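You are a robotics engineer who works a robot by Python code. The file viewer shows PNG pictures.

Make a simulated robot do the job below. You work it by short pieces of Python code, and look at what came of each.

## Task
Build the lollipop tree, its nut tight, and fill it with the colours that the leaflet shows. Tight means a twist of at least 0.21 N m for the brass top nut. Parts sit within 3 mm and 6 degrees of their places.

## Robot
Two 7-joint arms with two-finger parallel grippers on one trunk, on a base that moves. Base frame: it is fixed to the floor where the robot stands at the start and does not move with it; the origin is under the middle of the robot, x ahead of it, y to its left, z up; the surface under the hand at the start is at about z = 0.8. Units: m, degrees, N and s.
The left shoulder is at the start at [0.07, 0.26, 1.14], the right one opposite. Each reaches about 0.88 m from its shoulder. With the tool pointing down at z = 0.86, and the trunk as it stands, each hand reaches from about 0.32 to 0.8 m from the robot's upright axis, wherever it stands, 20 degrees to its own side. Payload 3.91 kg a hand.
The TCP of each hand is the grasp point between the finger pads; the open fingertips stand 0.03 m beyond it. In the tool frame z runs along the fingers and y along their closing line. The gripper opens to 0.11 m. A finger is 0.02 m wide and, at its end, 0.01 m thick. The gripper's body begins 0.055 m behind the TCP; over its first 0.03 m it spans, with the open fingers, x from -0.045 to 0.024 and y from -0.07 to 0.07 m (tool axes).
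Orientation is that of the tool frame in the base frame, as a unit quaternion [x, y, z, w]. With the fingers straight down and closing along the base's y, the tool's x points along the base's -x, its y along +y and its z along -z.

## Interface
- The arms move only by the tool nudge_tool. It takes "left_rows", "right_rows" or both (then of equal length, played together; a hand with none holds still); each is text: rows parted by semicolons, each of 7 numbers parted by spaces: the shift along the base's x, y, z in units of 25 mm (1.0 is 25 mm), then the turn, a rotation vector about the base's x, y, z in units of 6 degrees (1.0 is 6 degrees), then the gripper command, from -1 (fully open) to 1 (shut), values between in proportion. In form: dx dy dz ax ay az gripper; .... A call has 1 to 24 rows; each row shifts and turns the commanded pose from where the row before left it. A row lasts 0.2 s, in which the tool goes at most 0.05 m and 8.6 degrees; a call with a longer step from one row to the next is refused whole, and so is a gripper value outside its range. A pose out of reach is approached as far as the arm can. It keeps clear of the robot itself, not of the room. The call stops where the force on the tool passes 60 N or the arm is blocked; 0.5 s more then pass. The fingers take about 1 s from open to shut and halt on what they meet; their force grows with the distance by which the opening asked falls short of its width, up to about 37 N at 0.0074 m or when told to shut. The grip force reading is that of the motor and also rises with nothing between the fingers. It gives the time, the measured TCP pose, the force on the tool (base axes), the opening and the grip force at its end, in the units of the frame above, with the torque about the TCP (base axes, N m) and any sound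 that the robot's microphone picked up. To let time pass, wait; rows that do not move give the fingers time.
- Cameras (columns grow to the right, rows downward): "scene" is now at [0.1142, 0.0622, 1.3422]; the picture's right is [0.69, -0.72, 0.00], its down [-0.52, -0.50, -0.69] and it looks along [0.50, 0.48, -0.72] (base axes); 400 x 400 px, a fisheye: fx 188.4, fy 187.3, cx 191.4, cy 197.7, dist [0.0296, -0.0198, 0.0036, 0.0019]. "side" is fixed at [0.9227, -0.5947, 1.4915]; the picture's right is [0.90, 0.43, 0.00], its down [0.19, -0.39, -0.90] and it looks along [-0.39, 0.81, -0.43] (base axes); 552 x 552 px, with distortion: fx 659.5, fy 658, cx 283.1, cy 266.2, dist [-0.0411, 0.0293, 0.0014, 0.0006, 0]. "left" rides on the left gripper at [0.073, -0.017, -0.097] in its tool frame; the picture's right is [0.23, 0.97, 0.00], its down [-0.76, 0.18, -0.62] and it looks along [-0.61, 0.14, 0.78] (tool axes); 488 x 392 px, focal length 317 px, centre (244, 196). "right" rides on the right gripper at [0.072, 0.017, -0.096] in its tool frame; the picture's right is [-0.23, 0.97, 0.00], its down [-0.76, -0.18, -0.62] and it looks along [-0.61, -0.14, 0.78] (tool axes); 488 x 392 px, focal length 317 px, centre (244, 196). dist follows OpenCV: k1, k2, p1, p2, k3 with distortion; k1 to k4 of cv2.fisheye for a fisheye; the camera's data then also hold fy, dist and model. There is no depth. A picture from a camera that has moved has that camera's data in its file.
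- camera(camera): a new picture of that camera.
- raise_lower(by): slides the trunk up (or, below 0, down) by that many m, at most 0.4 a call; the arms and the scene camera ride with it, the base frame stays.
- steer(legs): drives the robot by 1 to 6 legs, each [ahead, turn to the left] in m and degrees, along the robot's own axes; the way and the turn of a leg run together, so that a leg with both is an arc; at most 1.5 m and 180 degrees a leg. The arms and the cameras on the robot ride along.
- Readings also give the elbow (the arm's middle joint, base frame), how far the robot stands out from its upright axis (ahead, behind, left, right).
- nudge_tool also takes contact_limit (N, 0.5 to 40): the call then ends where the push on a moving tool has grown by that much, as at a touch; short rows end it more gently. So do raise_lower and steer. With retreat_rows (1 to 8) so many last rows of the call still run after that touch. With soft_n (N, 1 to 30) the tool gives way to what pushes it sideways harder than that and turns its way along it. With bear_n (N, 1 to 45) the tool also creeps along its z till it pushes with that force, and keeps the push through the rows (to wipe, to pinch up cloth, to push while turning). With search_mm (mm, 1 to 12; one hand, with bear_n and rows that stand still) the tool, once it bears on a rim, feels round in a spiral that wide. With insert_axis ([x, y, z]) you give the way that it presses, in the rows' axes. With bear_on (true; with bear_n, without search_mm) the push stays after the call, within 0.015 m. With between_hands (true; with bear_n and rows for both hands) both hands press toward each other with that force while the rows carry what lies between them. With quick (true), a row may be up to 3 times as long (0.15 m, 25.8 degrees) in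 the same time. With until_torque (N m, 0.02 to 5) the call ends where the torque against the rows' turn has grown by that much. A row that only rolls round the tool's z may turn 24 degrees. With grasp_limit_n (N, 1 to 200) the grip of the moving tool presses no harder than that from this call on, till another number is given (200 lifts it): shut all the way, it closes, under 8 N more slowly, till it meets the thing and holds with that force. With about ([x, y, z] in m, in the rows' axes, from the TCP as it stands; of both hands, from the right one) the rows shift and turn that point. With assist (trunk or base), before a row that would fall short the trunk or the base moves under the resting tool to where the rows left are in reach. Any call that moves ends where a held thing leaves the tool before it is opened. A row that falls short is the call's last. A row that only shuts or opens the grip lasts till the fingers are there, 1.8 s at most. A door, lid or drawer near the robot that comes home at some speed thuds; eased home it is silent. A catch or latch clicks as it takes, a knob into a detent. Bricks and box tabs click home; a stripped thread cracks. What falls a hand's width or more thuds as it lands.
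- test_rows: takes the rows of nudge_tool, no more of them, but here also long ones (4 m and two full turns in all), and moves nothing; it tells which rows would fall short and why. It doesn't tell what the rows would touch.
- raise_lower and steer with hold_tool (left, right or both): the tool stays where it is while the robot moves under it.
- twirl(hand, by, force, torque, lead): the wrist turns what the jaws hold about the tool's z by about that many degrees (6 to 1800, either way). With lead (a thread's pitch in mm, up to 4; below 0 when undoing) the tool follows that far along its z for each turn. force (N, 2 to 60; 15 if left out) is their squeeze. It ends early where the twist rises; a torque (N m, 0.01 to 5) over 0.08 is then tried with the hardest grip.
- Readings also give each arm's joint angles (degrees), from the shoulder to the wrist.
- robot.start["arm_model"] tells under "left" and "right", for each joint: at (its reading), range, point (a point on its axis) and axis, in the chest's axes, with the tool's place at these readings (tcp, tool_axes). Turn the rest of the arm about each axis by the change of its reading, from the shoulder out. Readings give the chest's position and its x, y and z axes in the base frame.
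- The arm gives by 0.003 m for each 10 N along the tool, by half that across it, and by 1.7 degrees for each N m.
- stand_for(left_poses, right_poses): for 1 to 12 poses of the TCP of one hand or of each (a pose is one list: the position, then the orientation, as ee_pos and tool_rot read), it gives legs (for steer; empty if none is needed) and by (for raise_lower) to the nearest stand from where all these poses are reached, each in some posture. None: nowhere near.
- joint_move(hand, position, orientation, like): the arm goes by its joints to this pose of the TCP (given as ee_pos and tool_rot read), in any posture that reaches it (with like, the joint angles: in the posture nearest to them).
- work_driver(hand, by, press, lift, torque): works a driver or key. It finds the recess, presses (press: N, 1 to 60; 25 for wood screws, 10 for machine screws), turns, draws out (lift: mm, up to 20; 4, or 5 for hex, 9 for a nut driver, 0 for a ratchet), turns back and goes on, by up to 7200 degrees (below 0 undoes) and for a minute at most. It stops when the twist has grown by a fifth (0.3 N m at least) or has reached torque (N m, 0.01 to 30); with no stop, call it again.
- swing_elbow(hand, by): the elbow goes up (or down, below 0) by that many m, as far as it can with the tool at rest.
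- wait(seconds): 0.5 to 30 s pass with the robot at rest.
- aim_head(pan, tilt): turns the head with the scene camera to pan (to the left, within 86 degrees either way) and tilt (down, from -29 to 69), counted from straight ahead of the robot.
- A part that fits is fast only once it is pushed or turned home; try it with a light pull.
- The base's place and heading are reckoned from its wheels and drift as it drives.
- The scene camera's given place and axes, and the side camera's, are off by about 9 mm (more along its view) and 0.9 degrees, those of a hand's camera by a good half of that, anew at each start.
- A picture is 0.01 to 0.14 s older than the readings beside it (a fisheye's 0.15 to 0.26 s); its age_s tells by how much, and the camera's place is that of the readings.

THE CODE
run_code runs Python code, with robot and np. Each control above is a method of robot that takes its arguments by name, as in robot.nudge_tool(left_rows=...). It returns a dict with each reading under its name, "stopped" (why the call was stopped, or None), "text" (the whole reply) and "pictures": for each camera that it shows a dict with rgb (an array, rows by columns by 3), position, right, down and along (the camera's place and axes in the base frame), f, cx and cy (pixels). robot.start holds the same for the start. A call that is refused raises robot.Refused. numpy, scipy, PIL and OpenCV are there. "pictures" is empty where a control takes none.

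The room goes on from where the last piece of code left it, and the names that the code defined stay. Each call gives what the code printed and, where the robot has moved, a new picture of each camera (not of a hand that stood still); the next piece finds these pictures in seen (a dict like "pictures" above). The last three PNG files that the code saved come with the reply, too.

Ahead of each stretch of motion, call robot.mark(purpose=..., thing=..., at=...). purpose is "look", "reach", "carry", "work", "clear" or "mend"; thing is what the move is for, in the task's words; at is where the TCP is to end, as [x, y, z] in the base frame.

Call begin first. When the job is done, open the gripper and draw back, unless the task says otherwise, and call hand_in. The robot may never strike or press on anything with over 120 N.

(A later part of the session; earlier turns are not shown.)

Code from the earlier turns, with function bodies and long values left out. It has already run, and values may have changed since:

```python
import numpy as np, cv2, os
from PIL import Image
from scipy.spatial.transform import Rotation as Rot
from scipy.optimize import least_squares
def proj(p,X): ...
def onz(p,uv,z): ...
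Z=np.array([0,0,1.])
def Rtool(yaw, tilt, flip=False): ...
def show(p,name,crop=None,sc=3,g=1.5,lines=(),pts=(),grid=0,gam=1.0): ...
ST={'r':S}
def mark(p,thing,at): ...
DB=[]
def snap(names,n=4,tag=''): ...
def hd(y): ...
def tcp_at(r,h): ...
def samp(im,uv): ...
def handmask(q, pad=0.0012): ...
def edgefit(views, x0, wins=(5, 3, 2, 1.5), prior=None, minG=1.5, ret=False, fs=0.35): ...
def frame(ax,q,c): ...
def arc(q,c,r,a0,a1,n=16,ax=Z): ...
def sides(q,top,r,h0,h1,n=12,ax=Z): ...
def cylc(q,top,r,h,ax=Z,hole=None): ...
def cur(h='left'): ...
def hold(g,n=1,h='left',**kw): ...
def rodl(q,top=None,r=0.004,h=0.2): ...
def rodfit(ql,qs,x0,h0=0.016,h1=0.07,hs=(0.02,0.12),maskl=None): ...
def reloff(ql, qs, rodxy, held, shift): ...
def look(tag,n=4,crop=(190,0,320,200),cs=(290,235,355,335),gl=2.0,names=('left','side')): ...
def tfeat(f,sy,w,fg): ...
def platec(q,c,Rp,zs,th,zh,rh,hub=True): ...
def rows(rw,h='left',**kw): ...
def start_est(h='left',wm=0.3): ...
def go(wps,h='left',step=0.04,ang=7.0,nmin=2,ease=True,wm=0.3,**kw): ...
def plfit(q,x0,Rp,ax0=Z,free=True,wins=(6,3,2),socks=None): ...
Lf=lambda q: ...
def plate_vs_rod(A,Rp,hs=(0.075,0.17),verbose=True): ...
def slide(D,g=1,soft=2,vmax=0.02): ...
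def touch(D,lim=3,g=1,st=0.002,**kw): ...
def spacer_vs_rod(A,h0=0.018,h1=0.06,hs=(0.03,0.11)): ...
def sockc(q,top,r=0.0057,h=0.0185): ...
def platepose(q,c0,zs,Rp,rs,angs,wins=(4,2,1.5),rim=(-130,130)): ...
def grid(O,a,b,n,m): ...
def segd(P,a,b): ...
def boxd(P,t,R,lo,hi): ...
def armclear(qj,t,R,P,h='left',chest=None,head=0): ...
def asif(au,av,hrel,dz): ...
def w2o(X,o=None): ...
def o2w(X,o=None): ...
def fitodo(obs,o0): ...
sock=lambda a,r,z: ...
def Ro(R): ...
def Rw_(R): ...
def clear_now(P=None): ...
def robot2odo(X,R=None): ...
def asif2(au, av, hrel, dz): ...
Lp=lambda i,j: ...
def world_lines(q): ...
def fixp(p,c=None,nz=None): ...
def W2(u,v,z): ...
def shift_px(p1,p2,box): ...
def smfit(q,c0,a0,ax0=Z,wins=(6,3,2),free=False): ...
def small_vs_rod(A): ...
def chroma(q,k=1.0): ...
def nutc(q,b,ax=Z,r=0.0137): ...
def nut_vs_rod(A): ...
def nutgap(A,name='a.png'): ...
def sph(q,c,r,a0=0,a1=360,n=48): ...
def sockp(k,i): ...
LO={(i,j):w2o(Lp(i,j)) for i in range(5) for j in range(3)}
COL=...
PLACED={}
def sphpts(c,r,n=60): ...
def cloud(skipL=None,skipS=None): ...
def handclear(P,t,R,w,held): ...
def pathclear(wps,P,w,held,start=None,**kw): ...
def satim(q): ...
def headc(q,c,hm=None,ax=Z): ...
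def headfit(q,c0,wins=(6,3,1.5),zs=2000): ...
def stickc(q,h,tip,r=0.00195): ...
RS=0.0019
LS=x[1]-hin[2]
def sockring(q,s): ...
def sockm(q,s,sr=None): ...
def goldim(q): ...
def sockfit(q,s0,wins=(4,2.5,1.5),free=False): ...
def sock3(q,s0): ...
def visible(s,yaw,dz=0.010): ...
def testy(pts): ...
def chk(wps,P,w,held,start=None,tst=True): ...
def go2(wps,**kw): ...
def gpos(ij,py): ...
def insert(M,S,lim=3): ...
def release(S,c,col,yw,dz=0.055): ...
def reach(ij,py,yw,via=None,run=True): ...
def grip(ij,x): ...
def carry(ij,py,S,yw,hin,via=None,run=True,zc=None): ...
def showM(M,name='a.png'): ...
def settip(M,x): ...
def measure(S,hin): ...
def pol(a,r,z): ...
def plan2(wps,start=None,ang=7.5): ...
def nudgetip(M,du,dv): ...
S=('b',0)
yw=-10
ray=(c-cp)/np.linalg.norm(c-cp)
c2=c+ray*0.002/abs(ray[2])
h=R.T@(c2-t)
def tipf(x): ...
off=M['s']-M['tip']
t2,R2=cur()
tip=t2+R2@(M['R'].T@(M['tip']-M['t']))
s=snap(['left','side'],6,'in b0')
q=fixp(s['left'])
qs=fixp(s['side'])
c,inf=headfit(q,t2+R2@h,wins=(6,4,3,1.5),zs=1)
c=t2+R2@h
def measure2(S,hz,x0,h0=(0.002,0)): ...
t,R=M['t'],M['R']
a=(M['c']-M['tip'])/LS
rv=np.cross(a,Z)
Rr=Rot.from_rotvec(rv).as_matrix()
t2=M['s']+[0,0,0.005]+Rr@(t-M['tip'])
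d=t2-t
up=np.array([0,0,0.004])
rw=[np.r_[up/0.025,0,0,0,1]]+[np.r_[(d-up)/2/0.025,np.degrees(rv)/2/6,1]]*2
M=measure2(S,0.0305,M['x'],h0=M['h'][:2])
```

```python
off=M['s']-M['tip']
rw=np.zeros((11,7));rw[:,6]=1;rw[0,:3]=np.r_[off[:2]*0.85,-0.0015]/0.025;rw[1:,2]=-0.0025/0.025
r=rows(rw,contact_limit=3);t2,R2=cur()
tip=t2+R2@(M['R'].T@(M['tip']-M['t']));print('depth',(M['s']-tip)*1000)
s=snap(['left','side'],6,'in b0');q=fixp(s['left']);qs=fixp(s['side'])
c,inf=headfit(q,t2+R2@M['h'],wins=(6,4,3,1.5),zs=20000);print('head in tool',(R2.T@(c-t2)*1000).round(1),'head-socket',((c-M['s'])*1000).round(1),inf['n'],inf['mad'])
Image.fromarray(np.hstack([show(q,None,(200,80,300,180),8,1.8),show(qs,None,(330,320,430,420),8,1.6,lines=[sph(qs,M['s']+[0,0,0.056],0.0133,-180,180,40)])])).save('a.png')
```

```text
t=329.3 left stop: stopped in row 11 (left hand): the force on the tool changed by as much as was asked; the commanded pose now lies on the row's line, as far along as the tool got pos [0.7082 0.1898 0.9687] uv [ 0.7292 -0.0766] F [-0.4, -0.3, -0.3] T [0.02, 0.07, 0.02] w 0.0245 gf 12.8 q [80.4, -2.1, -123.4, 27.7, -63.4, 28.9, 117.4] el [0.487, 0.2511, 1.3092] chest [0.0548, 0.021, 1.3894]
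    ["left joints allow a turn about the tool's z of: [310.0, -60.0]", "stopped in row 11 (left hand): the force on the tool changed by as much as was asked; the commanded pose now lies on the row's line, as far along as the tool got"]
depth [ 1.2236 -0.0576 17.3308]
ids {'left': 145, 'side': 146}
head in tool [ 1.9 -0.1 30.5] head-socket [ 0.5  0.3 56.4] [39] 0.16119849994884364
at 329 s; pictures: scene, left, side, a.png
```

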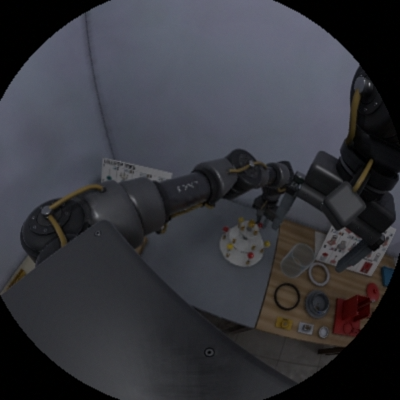

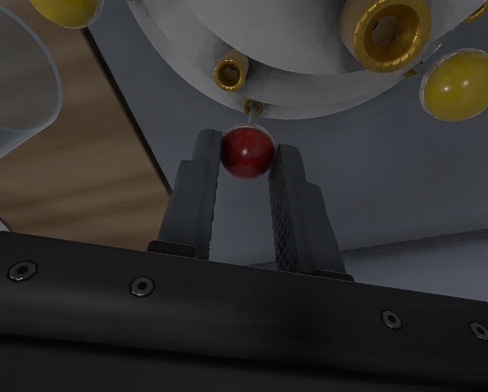

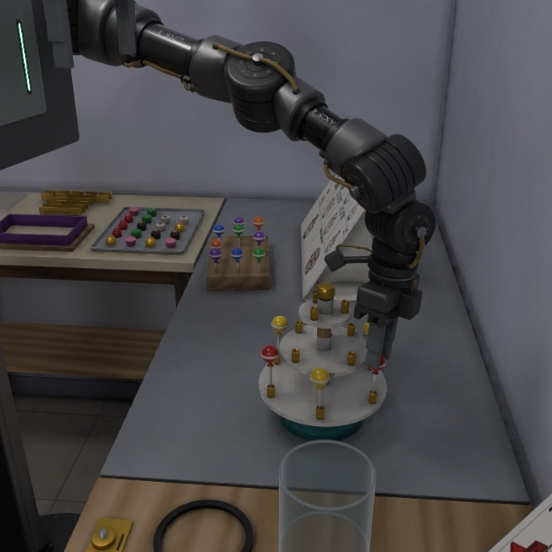

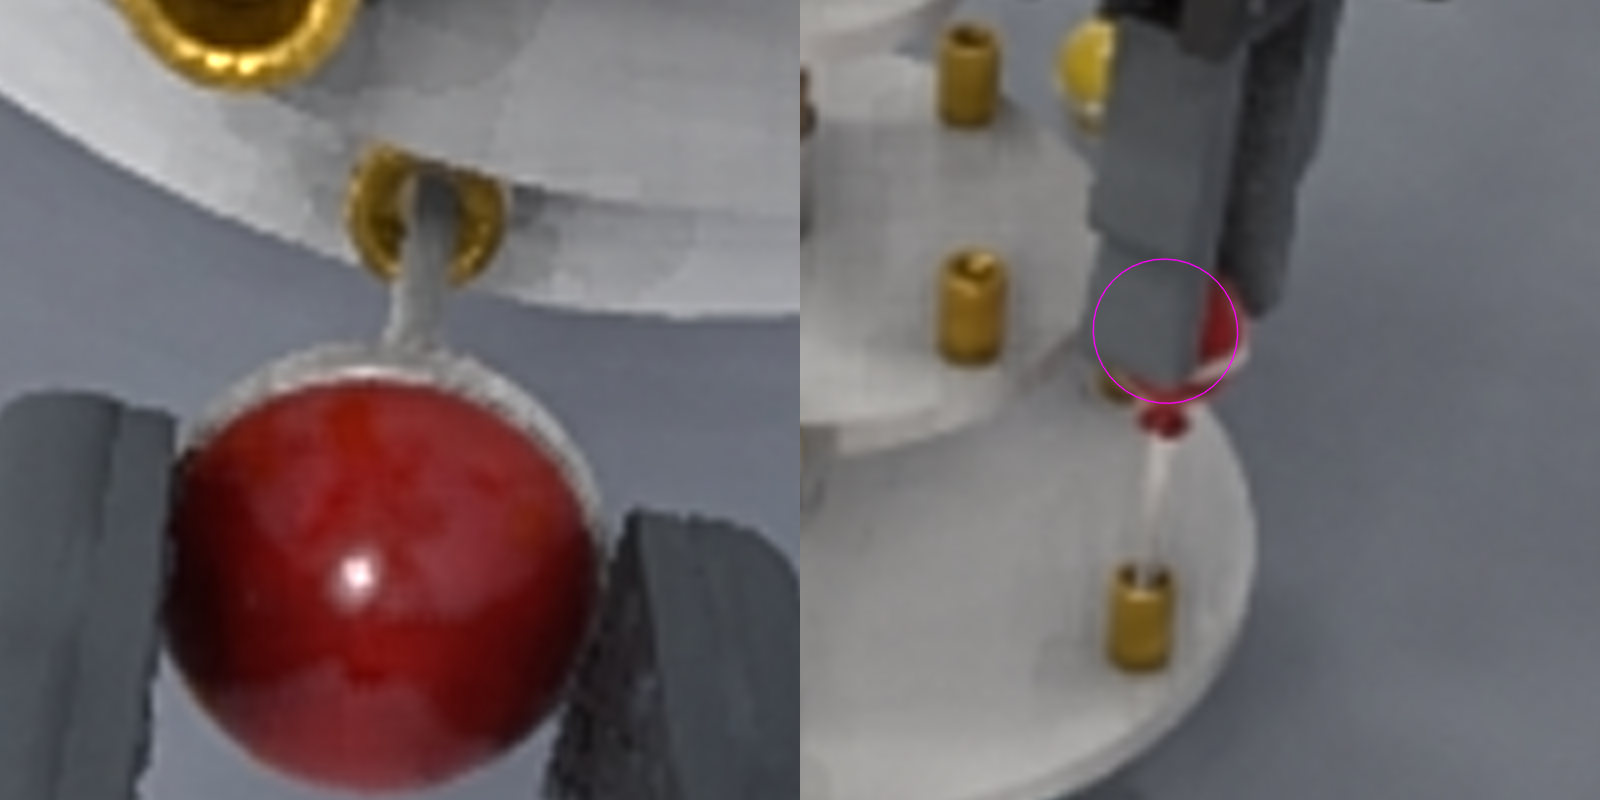

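```python
cB0=c.copy()
# hole pixels: (picture id, (i,j), u, v)
obs=[(110,(1,2),251.3,119.8),(110,(0,1),226.5,207.3),(111,(1,1),183.3,157.3),(116,(2,1),250,117),(116,(1,0),225.8,205.5),(116,(2,2),330,71),(116,(0,1),260.5,245),
     (123,(3,2),251.3,116.6),(123,(2,1),226.3,204.4),(123,(1,1),260.5,243.7),(129,(2,0),244.5,119.7),(129,(1,1),225.7,207.5),(129,(1,2),261,247.5),(129,(3,0),319.3,75),
     (135,(4,0),240.8,117.3),(135,(3,1),221.6,206.7),(135,(3,2),257,247),(135,(2,0),122.3,187.5)]
Q={i:fixp(DB[i]) for i in set(o[0] for o in obs)}
def hole(p,ij): return np.r_[p[:2],p[5]]+p[3]*ij[0]*hd(p[2])+p[4]*ij[1]*hd(p[2]-90)
def res(p): return np.concatenate([proj(Q[i],hole(p,ij)).reshape(-1)-[u,v] for i,ij,u,v in obs])
f=least_squares(res,[0.232,0.522,116.5,0.0465,0.0475,0.835],x_scale=[.001,.001,.1,.0005,.0005,.001],loss='soft_l1')
GP=f.x;print(GP)
for o,e in zip(obs,res(GP).reshape(-1,2)): print(o[:2],e.round(1))
for k in LO: print(k,COL[k[0]][k[1]],((hole(GP,k)-LO[k])[:2]*1000).round(1))
```

```text
[  0.2324   0.5234 116.7694   0.0462   0.0485   0.834 ]
(110, (1, 2)) [ 0.4 -0.4]
(110, (0, 1)) [-0.7 -0.3]
(111, (1, 1)) [0.  0.6]
(116, (2, 1)) [-0.   0.8]
(116, (1, 0)) [-0.9  0.1]
(116, (2, 2)) [0.2 0.1]
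(116, (0, 1)) [ 56.3 -25.1]
(123, (3, 2)) [-0.8 -0.6]
(123, (2, 1)) [-1.3 -0.3]
(123, (1, 1)) [-1.9 -0.4]
(129, (2, 0)) [-0.3  0.6]
(129, (1, 1)) [-0.6  0.2]
(129, (1, 2)) [-1.   0.4]
(129, (3, 0)) [-0.4  1.7]
(135, (4, 0)) [0.7 0.2]
(135, (3, 1)) [ 0.2 -0.2]
(135, (3, 2)) [0.1 0.3]
(135, (2, 0)) [-0.2 -0.7]
(0, 0) purple [-0.5  0.5]
(0, 1) blue [0.4 0.2]
(0, 2) green [0.6 0. ]
(1, 0) orange [0.1 0.2]
(2, 2) purple [ 0. -1.]
(3, 0) blue [ 0.5 -1.6]
(3, 1) green [ 0.6 -0.7]
(4, 1) purple [ 1.1 -1.2]
(4, 2) orange [ 1.6 -1.4]
at 329 s; pictures: none, as the robot has not moved
```

```python
def gpos(ij,py): return np.r_[hole(GP,ij)[:2],0.881+0.0205]
def vis2(S,yaw,dz=0.012):
    s=sockp(*S);R=Rtool(yaw,0);t=s+[0,0,dz]-R@np.array([0.001,0.001,0.0948]);c=t+R@np.array([0.073,-0.017,-0.097])
    m=visible(s,yaw,dz);o=[]
    for i in range(3):
        p=sockp('t',i)
        if p[2]>s[2]: o.append(round(min(np.linalg.norm((c+(s-c)*(c[2]-z)/(c[2]-s[2]))[:2]-p[:2]) for z in(p[2],p[2]-0.018))-0.0065,4))
    return m,o
for S_,yws in[(('m',3),(-25,-205,-45,-10)),(('m',2),(-115,-295,-135,-100))]:
    for y_ in yws:
        R_=Rtool(y_,0);tt=sockp(*S_)+[0,0,-0.018]-R_@np.array([0.001,0.001,0.0948])
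        print(S_,y_,vis2(S_,y_),round(handclear(cloud(None,S_),tt,R_,0.036,False),4))
release(S,cB0,'red',yw)
ij=(1,0);py=-17.6
x,h,inf=reach(ij,py,yw,via=[pol(12,0.085,1.072),pol(95,0.10,1.085)])
t,R=cur();print('hole in tool',(R.T@(hole(GP,ij)-t)*1000).round(1))
```

```text
('m', 3) -25 (np.float64(0.0025), [np.float64(0.0236), np.float64(0.0598), np.float64(0.0306)]) 0.0128
('m', 3) -205 (np.float64(0.0329), [np.float64(0.05), np.float64(0.0981), np.float64(0.0697)]) 0.0107
('m', 3) -45 (np.float64(0.0019), [np.float64(0.0163), np.float64(0.058), np.float64(0.0359)]) 0.0062
('m', 3) -10 (np.float64(0.0047), [np.float64(0.0297), np.float64(0.0634), np.float64(0.0292)]) 0.0079
('m', 2) -115 (np.float64(0.0025), [np.float64(0.0565), np.float64(0.0435), np.float64(0.008)]) 0.0127
('m', 2) -295 (np.float64(0.0329), [np.float64(0.0915), np.float64(0.0838), np.float64(0.0402)]) 0.0107
('m', 2) -135 (np.float64(0.0019), [np.float64(0.0528), np.float64(0.0473), np.float64(0.0013)]) 0.0062
('m', 2) -100 (np.float64(0.0047), [np.float64(0.0611), np.float64(0.0432), np.float64(0.0142)]) 0.0079
t=330.8 left stop: None pos [0.7068 0.1896 1.0238] uv [ 0.7278 -0.0763] F [0.8, 0.2, -0.1] T [0.03, 0.0, 0.01] w 0.0357 gf 0.1 q [86.8, 3.4, -114.0, 43.6, -70.4, 14.8, 122.4] el [0.4976, 0.2881, 1.3565] chest [0.0557, 0.0198, 1.3889]
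    ["left joints allow a turn about the tool's z of: [320.0, -60.0]"]
ids {'left': 147, 'side': 148}
head-socket after release [ 3.7 -5.3 56.4] [50] 0.35
rows 21 clear per row mm [43, 46, 34, 31, 39, 62, 87, 115, 140, 161, 149, 121, 99, 82, 68, 53, 34, 22, 12, 10, 10]
every row is in reach
t=335.6 left stop: None pos [0.2115 0.5649 0.9016] uv [0.3999 0.4516] F [0.2, 0.5, 0.8] T [0.03, 0.01, 0.04] w 0.0357 gf 0.1 q [65.9, 90.9, -130.6, 115.4, -27.5, -22.5, 81.8] el [0.1162, 0.6598, 1.3662] chest [0.0563, 0.0217, 1.3904]
    ["left joints allow a turn about the tool's z of: [250.0, -90.0]"]
    err mm [-0.1  0.2  0.1] deg [0.   0.   0.11]
ids {'left': 149}
orange [0.2107 0.5632 0.881 ] [46] 0.3 in tool [ 0.8 -2.1 20.7] rgb [[80. 45. 32.]]
hole in tool [ 0.3 -0.5 67.7]
at 336 s; pictures: scene, left, side, b.png, a.png
```

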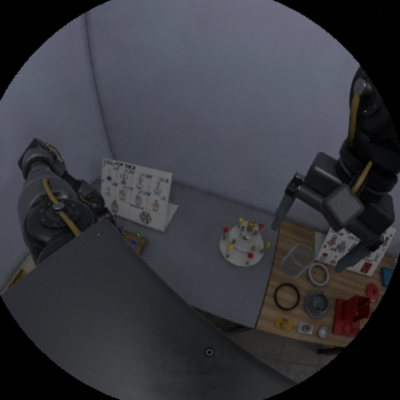

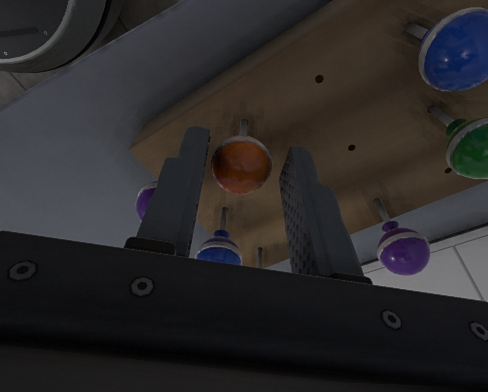

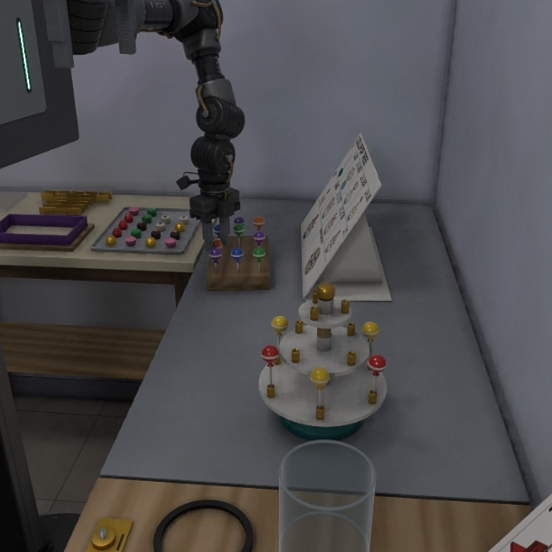

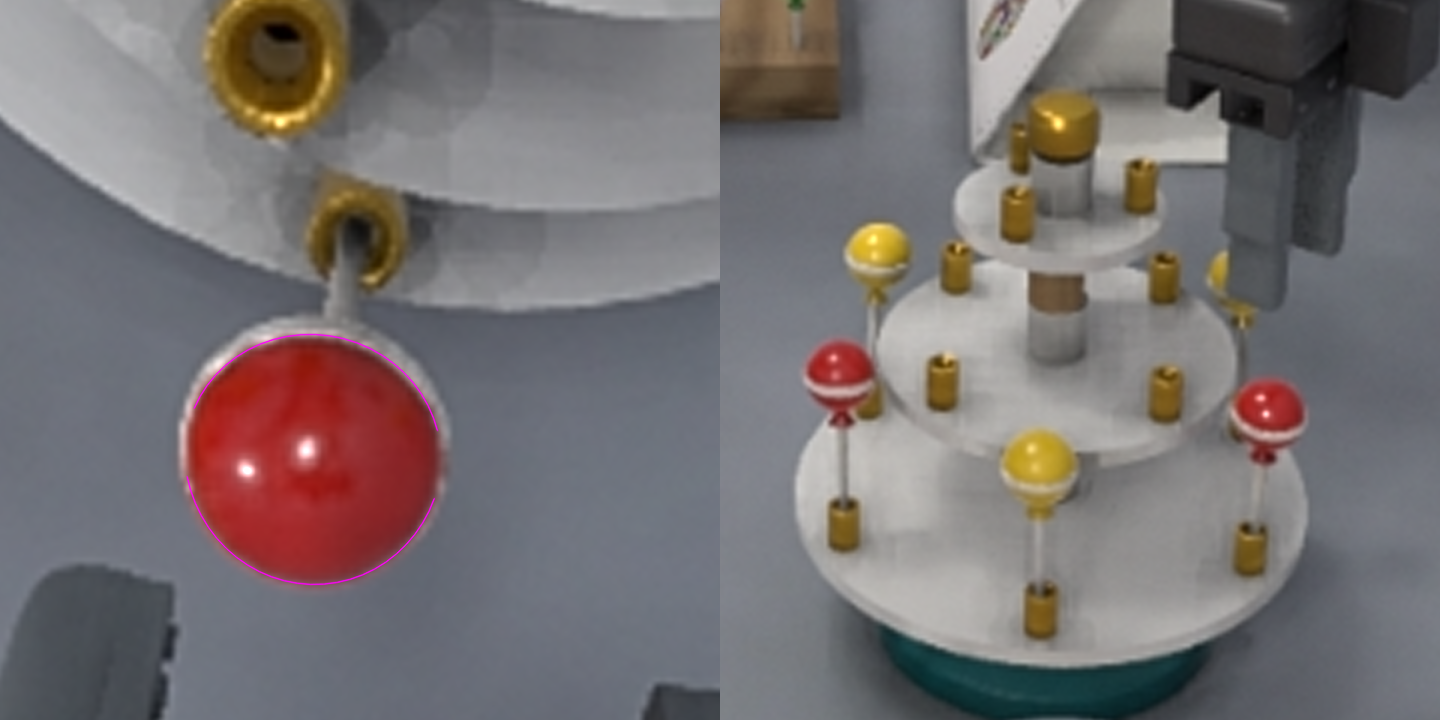

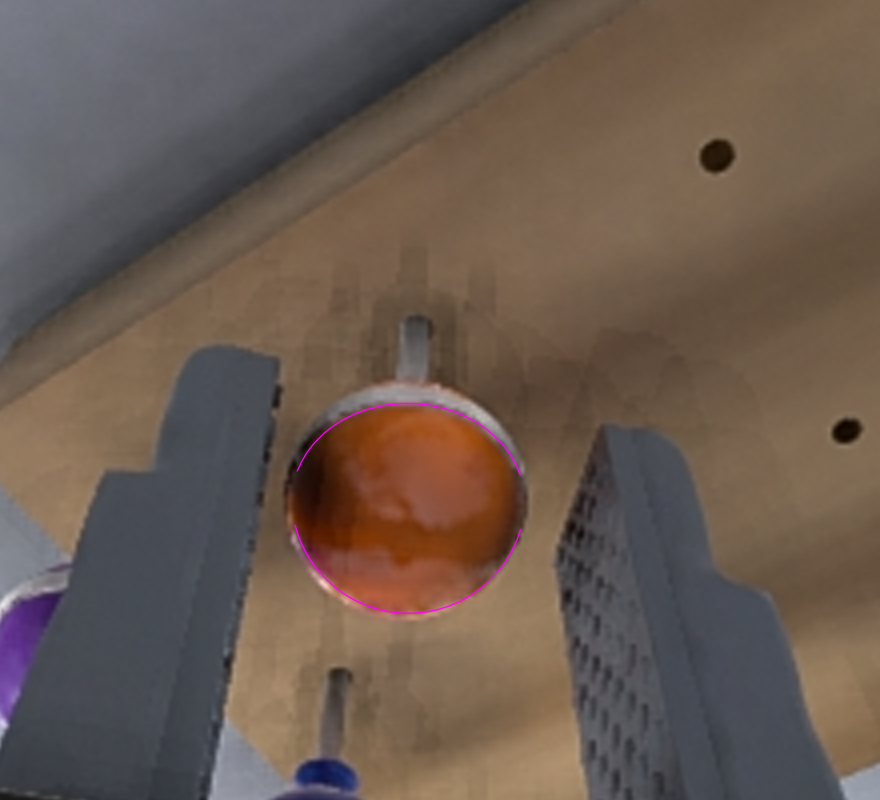

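```python
def carry(ij,py,S,yw,hin,via=None,run=True):
    t,R=cur();sp=sockp(*S)+[-0.0002,-0.001,0];Ry=Rtool(yw,0);col=COL[ij[0]][ij[1]]
    hl=R.T@(hole(GP,ij)-t);tin=hin[:2]+(hl[:2]-hin[:2])*1.3;print('hole in tool',(hl*1000).round(1))
    hov=sp+[0,0,0.0115]-Ry@np.r_[np.clip(tin,-0.002,0.003),hin[2]+LS]
    e=hov[:2]-t[:2];e/=np.linalg.norm(e)
    if via is None: via=[np.r_[hov[:2]-0.05*e,hov[2]+0.055]]
    p0=t+[0,0,0.105];pts=[np.r_[t[:2]+0.08*e,1.055]]+via+[hov+[0,0,0.025]]
    L=np.cumsum([np.linalg.norm(b-a) for a,b in zip([p0]+pts[:-1],pts)])
    path=[(t+[0,0,0.033],py,0.014),(p0,py,0.033)]+[(p,py+(yw-py)*l/L[-1],0.045 if k<len(pts)-1 else 0.028) for k,(p,l) in enumerate(zip(pts,L))]+[(hov,yw,0.013)]
    d=chk(path,cloud(ij,S),0.027,True)
    if not run: return
    assert d>0.005
    del LO[ij];mark('carry',col+' lollipop',hov+[0,0,-0.029]);go2(path)
    return measure(S,hin)
hin=grip(ij,x)
S=('m',3);yw=-25
via=[pol(95,0.10,1.12),pol(15,0.068,1.115)]
carry(ij,py,S,yw,hin,via,run=False)
```

```text
t=336.7 left stop: None pos [0.2117 0.5652 0.9022] uv [0.4002 0.4518] F [0.4, -0.3, 0.3] T [0.02, 0.05, 0.02] w 0.0253 gf 12.7 q [65.8, 91.0, -130.6, 115.4, -27.5, -22.4, 81.7] el [0.1162, 0.6598, 1.3662] chest [0.0562, 0.0218, 1.3904]
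    ["left joints allow a turn about the tool's z of: [250.0, -90.0]"]
ids {'left': 150}
gripped, head in tool [-0.5  0.1 21. ] [37] 0.35
hole in tool [ 0.2 -0.5 68.1]
rows 23 clear per row mm [11, 11, 16, 31, 33, 44, 50, 71, 96, 129, 160, 172, 136, 105, 83, 72, 47, 34, 30, 20, 17, 17, 17]
every row is in reach
at 337 s; pictures: scene, left, side
```

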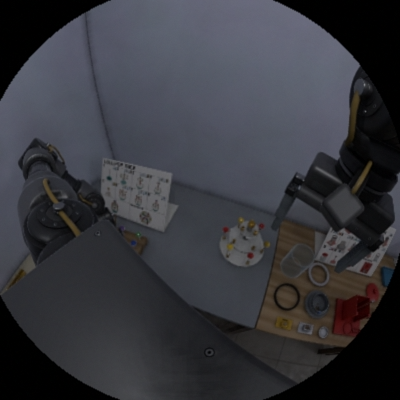

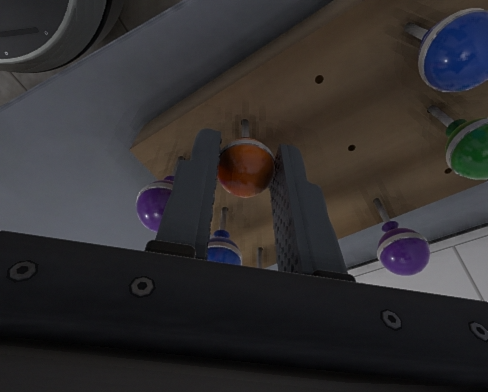

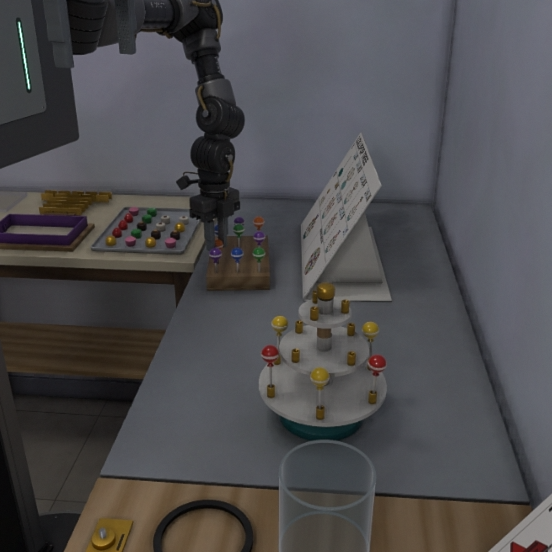

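```python
M=carry(ij,py,S,yw,hin,via)
```

```text
hole in tool [ 0.2 -0.5 68.1]
rows 23 clear per row mm [11, 11, 16, 31, 33, 44, 50, 71, 96, 129, 160, 172, 136, 105, 83, 72, 47, 34, 30, 20, 17, 17, 17]
every row is in reach
t=341.9 left stop: None pos [0.6693 0.1787 1.054 ] uv [ 0.6889 -0.073 ] F [-0.1, -0.5, 0.3] T [0.0, -0.04, 0.0] w 0.0253 gf 12.8 q [94.6, 8.6, -119.1, 67.1, -65.1, 15.0, 124.5] el [0.4972, 0.3209, 1.4029] chest [0.057, 0.0205, 1.3901]
    ["left joints allow a turn about the tool's z of: [310.0, -60.0]"]
    err mm [-0.1  0.1  0.7] deg [-0.02 -0.11  0.18]
ids {'left': 151}
head in tool [-0.9 -0.1 21. ] [35] 0.1
   tip [-1.8  1.5] 32 0.18
   tip [-0.8  1.3] 32 0.18
   tip [-1.3 -0.7] 36 0.32
   tip [-0.7  1.3] 29 0.23
   tip [-0.8  1.3] 31 0.27
socket-model [ 0.7 -0.5  0. ] [25, 17] 0.2
tip in tool [-1.8  1.5] off [ -1.9  -0.1 -12.4]
at 342 s; pictures: scene, left, side, a.png
```

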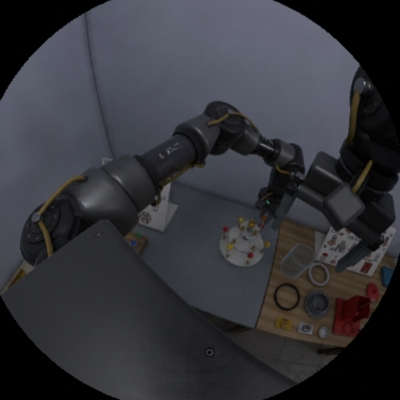

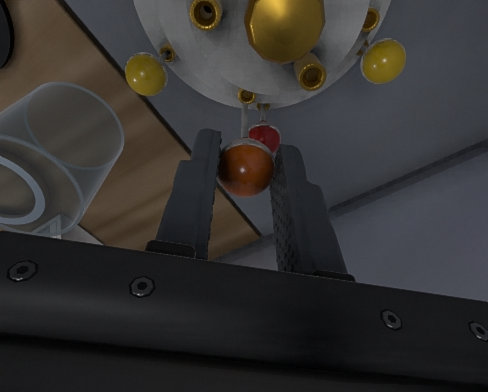

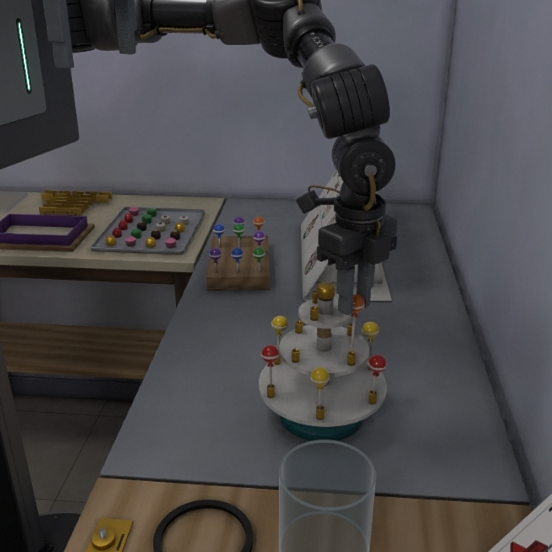

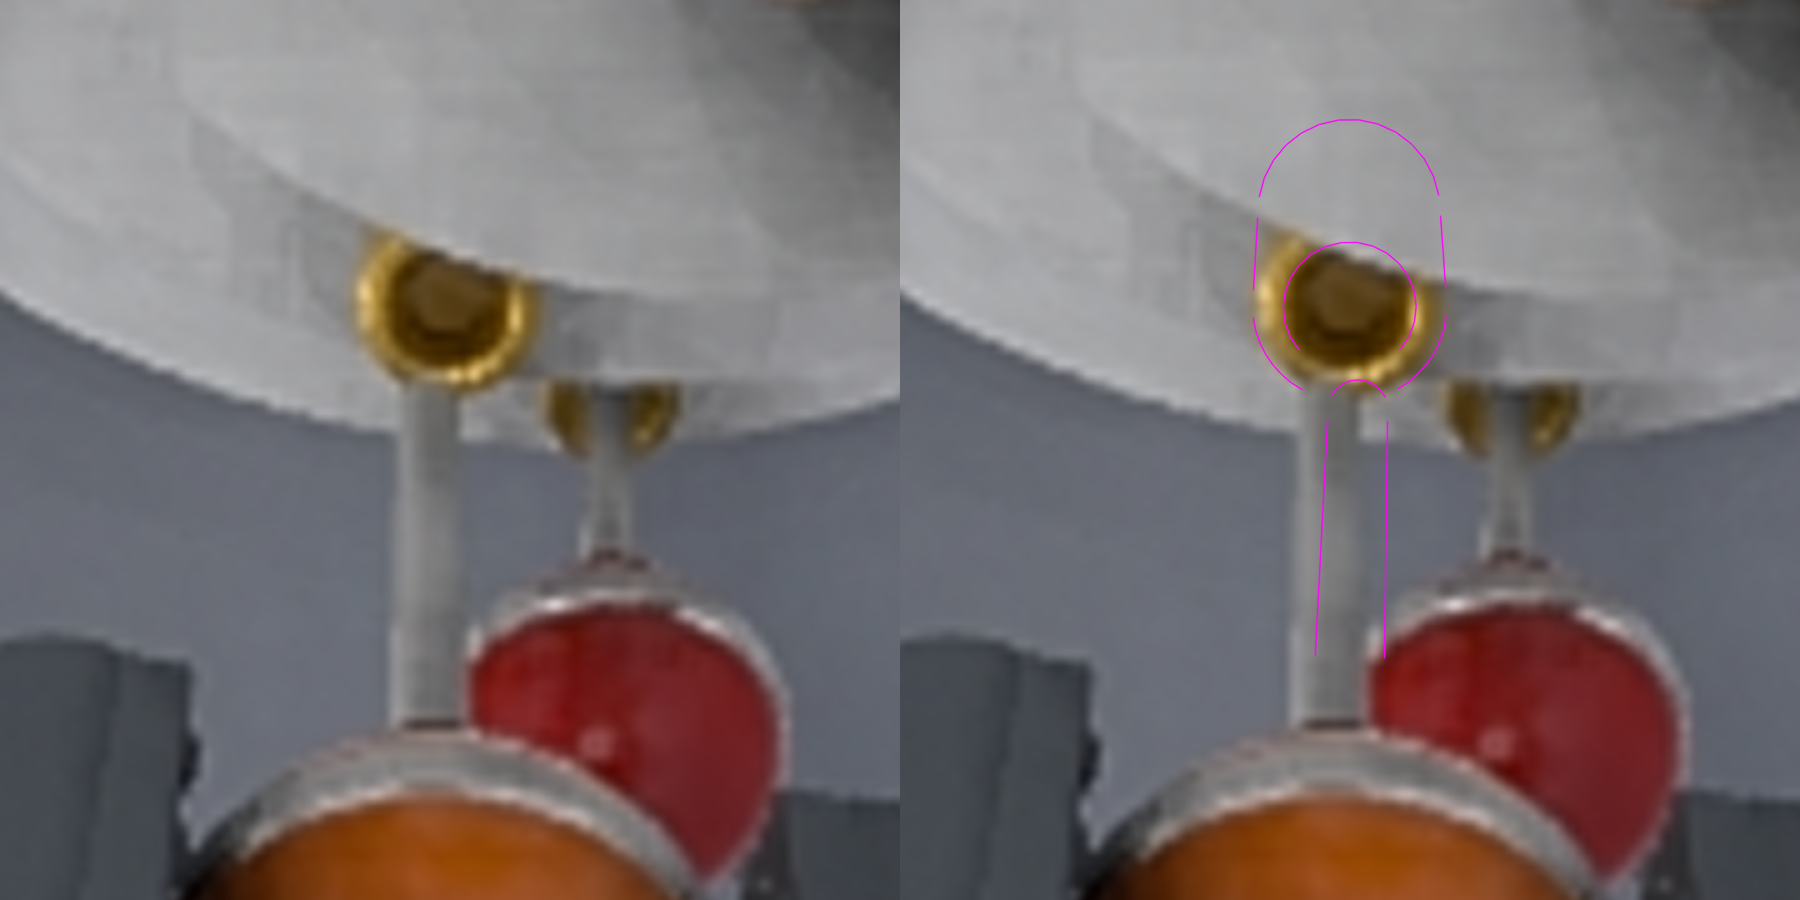

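```python
def fittip(M,y0=0.0):
    q,c,h,tipf=M['q'],M['c'],M['h'],M['tipf'];best=[]
    for dx in(-0.003,-0.001,0.001):
        for dy in(-0.002,-0.001,0,0.001,0.002):
            x,inf=edgefit([(q,lambda x,q:stickc(q,c,tipf(x),RS),None,1)],[h[0]+dx,y0+dy],wins=(2.5,1.5))
            best.append((inf['mad']+0.04*(41-inf['n'][0])+30*np.linalg.norm(x-[h[0]-0.001,y0]),inf['mad'],inf['n'][0],x))
    best.sort(key=lambda b:b[0])
    for b in best[:6]: print('   tip',(b[3]*1000).round(1),b[2],round(b[1],2))
    settip(M,best[0][3])
def measure(S,hin):
    s=snap(['left'],6,'hover %s%d'%S);q=fixp(s['left']);t,R=cur()
    c,inf=headfit(q,t+R@hin,wins=(4,3,1.5),zs=20000);h=R.T@(c-t);print('head in tool',(h*1000).round(1),inf['n'],round(inf['mad'],2),'width',ST['r']['left_grip_width'])
    def tipf(x):
        d=np.array([x[0]-h[0],x[1]-h[1]]);return t+R@np.r_[x[0],x[1],h[2]+np.sqrt(LS**2-d@d)]
    sp=sockp(*S);s2,_,inf=sockfit(q,sp+[0,-0.001,0],wins=(2.5,1.5));print('socket-model',((s2-sp)*1000).round(1),inf['n'],round(inf['mad'],2))
    M=dict(q=q,c=c,h=h,s=s2,tipf=tipf,t=t,R=R);fittip(M);return M
fittip(M)
```

```text
tip [-1.3 -0.7] 37 0.3
   tip [-1.3 -0.7] 36 0.29
   tip [-1.2 -0.7] 36 0.3
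   tip [-1.2 -0.7] 36 0.31
   tip [-1.3 -0.7] 36 0.33
   tip [-1.3 -0.7] 36 0.34
tip in tool [-1.3 -0.7] off [ -0.5   1.7 -12.4]
at 342 s; pictures: a.png
```

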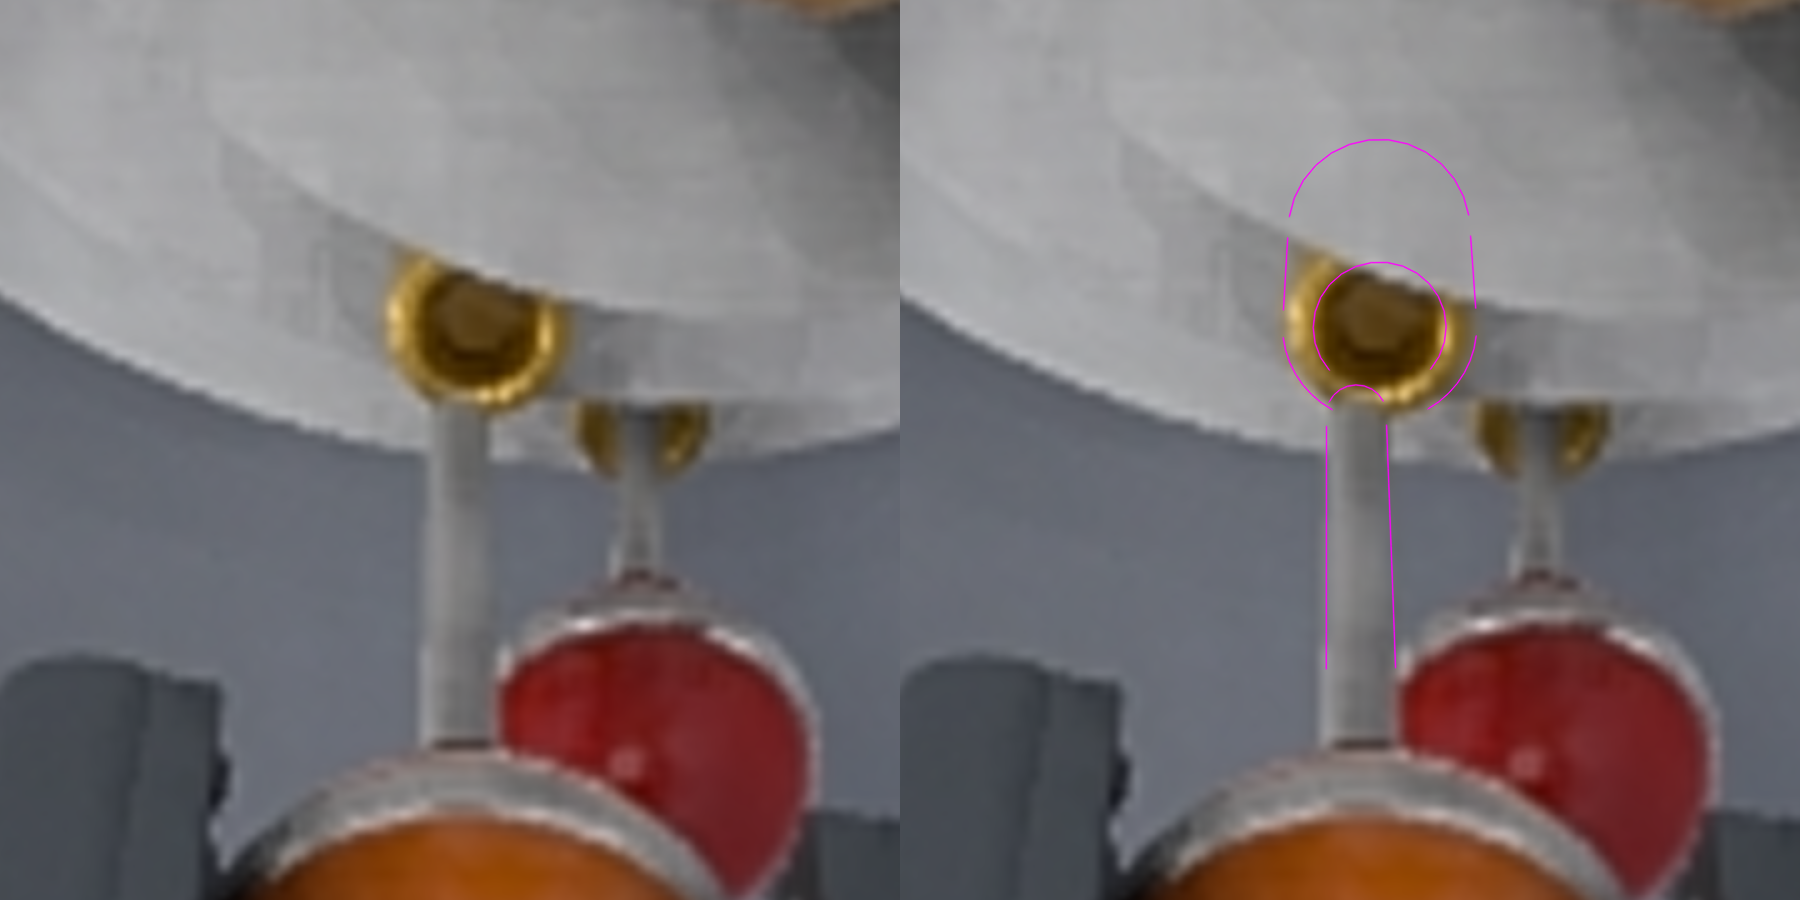

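```python
nudgetip(M,0,1.0)
dep,c=insert(M,S)
if 0.0150<dep<0.0205:
    release(S,c,'orange',yw)
    ij=(0,2);py=-107.6
    x,h,inf=reach(ij,py,yw,via=[pol(20,0.045,1.105),pol(115,0.13,1.10)])
    t,R=cur();print('hole in tool',(R.T@(hole(GP,ij)-t)*1000).round(1))
```

```text
tip in tool [-1.9 -0.6] off [ -1.2   1.8 -12.4]
t=344.6 left stop: stopped in row 11 (left hand): the force on the tool changed by as much as was asked; the commanded pose now lies on the row's line, as far along as the tool got pos [0.6686 0.1804 1.0241] uv [ 0.6888 -0.0712] F [0.0, -0.3, -0.1] T [-0.02, 0.04, -0.01] w 0.0253 gf 13.0 q [91.4, 8.1, -119.7, 64.7, -63.5, 13.5, 123.2] el [0.4962, 0.3174, 1.3829] chest [0.0573, 0.0206, 1.3901]
    ["left joints allow a turn about the tool's z of: [310.0, -60.0]", "stopped in row 11 (left hand): the force on the tool changed by as much as was asked; the commanded pose now lies on the row's line, as far along as the tool got"]
depth mm 17.7 tip-socket [0.4 0.2] stopped in row 11 (left hand): the force on the tool changed by as much as was asked; the commanded pose now lies on the row's line, as far along as the tool got None
ids {'left': 152}
head in tool [-0.1 -0.2 21. ] head-socket [-1.1  1.5 56.1]
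t=346.3 left stop: None pos [0.6669 0.181  1.0794] uv [ 0.6875 -0.07  ] F [-0.1, 0.2, 0.4] T [0.0, 0.03, -0.02] w 0.0355 gf 0.1 q [96.5, 9.7, -116.7, 68.8, -68.1, 15.0, 124.3] el [0.4936, 0.3256, 1.4203] chest [0.0569, 0.0204, 1.3901]
    ["left joints allow a turn about the tool's z of: [310.0, -50.0]"]
ids {'left': 153, 'side': 154}
head-socket after release [-7.4  0.2 56.1] [43] 0.22
rows 18 clear per row mm [33, 35, 36, 40, 73, 107, 133, 150, 141, 129, 115, 85, 60, 37, 23, 14, 12, 12]
every row is in reach
t=350.2 left stop: None pos [0.3197 0.5667 0.9022] uv [0.5016 0.4145] F [0.3, -0.5, -0.6] T [-0.01, 0.01, 0.01] w 0.0355 gf 0.1 q [70.7, 80.6, -122.1, 107.0, -40.4, -16.4, 0.9] el [0.1883, 0.653, 1.3441] chest [0.056, 0.0213, 1.3895]
    ["left joints allow a turn about the tool's z of: [170.0, -170.0]"]
    err mm [ 0.7 -0.4  0.7] deg [ 0.04 -0.25  0.03]
ids {'left': 155}
green [0.3181 0.5675 0.881 ] [50] 0.36 in tool [ 0.4 -1.7 21.4] rgb [[19. 45. 25.]]
hole in tool [ 0.3 -0.9 68.4]
at 350 s; pictures: scene, left, side, b.png, a.png
```

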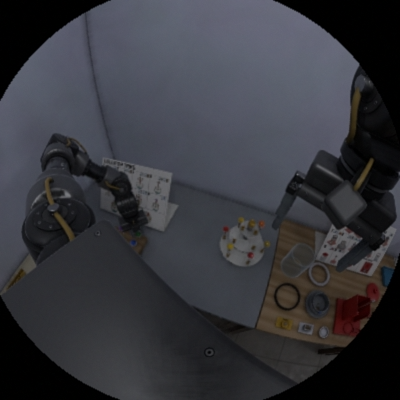

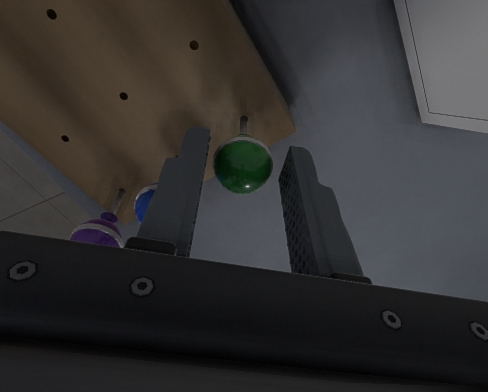

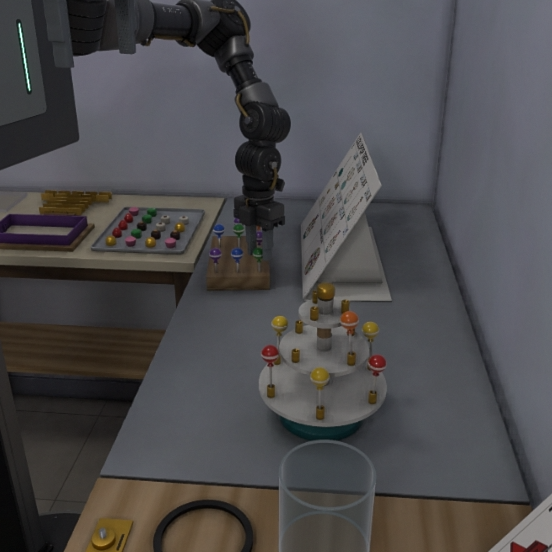

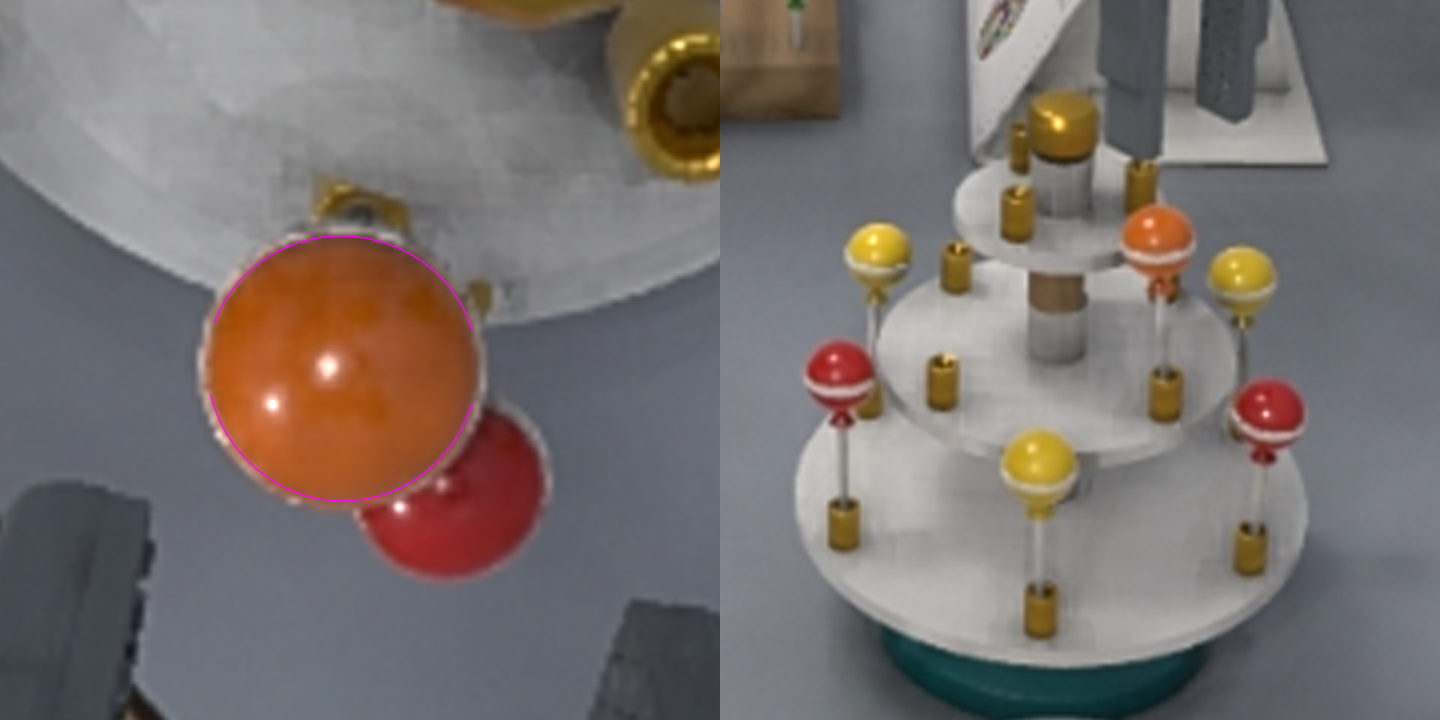

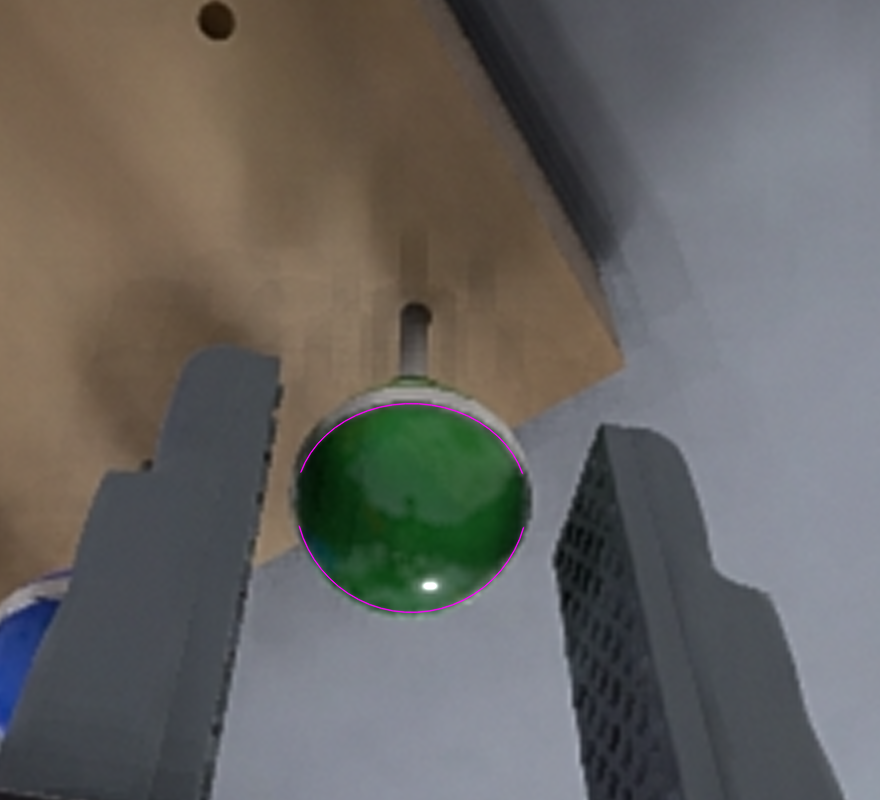

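```python
xg=x.copy()
qs=fixp(snap(['side'],12,'lean')['side'])
def sidehead(qs,c0):
    # lateral and vertical image offset of a head in the side picture, as a 3D point moved across the view
    r_=np.array(qs['right']);d_=np.array(qs['down'])
    x,inf=edgefit([(qs,lambda x,q:[sph(q,c0+x[0]*r_+x[1]*d_,x[2],-180,180,48)],None,1)],[0,0,0.0128],wins=(8,5,3,2.5),prior=lambda x:(x[2]-0.0128)*3000)
    return c0+x[0]*r_+x[1]*d_,x,inf
def sidesock(qs,s0):
    r_=np.array(qs['right']);d_=np.array(qs['down'])
    def f(x,q):
        s=s0+x[0]*r_;return sides(q,s,x[1],0.002,0.016,8)
    x,inf=edgefit([(goldim(qs),f,None,1)],[0,0.0062],wins=(4,3,2.5));return x,inf
L=[]
for S_ in PLACED:
    if S_==('b',2): continue
    sp=sockp(*S_);c0=sp+[0,0,0.0563];c1,x1,i1=sidehead(qs,PLACED[S_]);x2,i2=sidesock(qs,sp)
    u=proj(qs,c1).reshape(-1);p=onz(qs,u,c0[2]) if True else None
    print(S_,'hand',((PLACED[S_]-sp)[:2]*1000).round(1),'side head',((np.ravel(p)[:2]-sp[:2])*1000).round(1),'r',round(x1[2]*1000,1),'sock shift',(x2*1000).round(1),'lateral',round((np.ravel(p)-c0)@np.array(qs['right'])*1000-x2[0]*1000,1),'hand lateral',round((PLACED[S_]-c0)@np.array(qs['right'])*1000,1))
    L+=[sph(qs,c1,x1[2],-180,180,48),proj(qs,np.array([sp-[0,0,0.0185],sp+[0,0,0.07]]))]
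show(qs,'a.png',(250,280,400,430),9,1.6,lines=L)
q=fixp(DB[153]);s_t0,_,inf=sockfit(q,sockp('t',0),wins=(4,2.5,1.5));print('t0',(s_t0-sockp('t',0))*1000,inf['n'],inf['mad'])
s_t2,_,inf=sockfit(q,sockp('t',2),wins=(4,2.5,1.5));print('t2',(s_t2-sockp('t',2))*1000,inf['n'],inf['mad'])
show(q,'b.png',(130,0,400,200),5,1.6,lines=sockm(q,s_t0)+sockm(q,s_t2)+sockm(q,sockp('m',3))+headc(q,PLACED[('m',3)]))
```

```text
ids {'side': 156}
Traceback (most recent call last):
  File "code113", line 18, in <module>
    u=proj(qs,c1).reshape(-1);p=onz(qs,u,c0[2]) if True else None
                                ~~~^^^^^^^^^^^^
  File "code2", line 31, in onz
    d=ray(p,uv); o=np.array(p['position'])
TypeError: 'numpy.ndarray' object is not callable
at 350 s; pictures: none, as the robot has not moved
```

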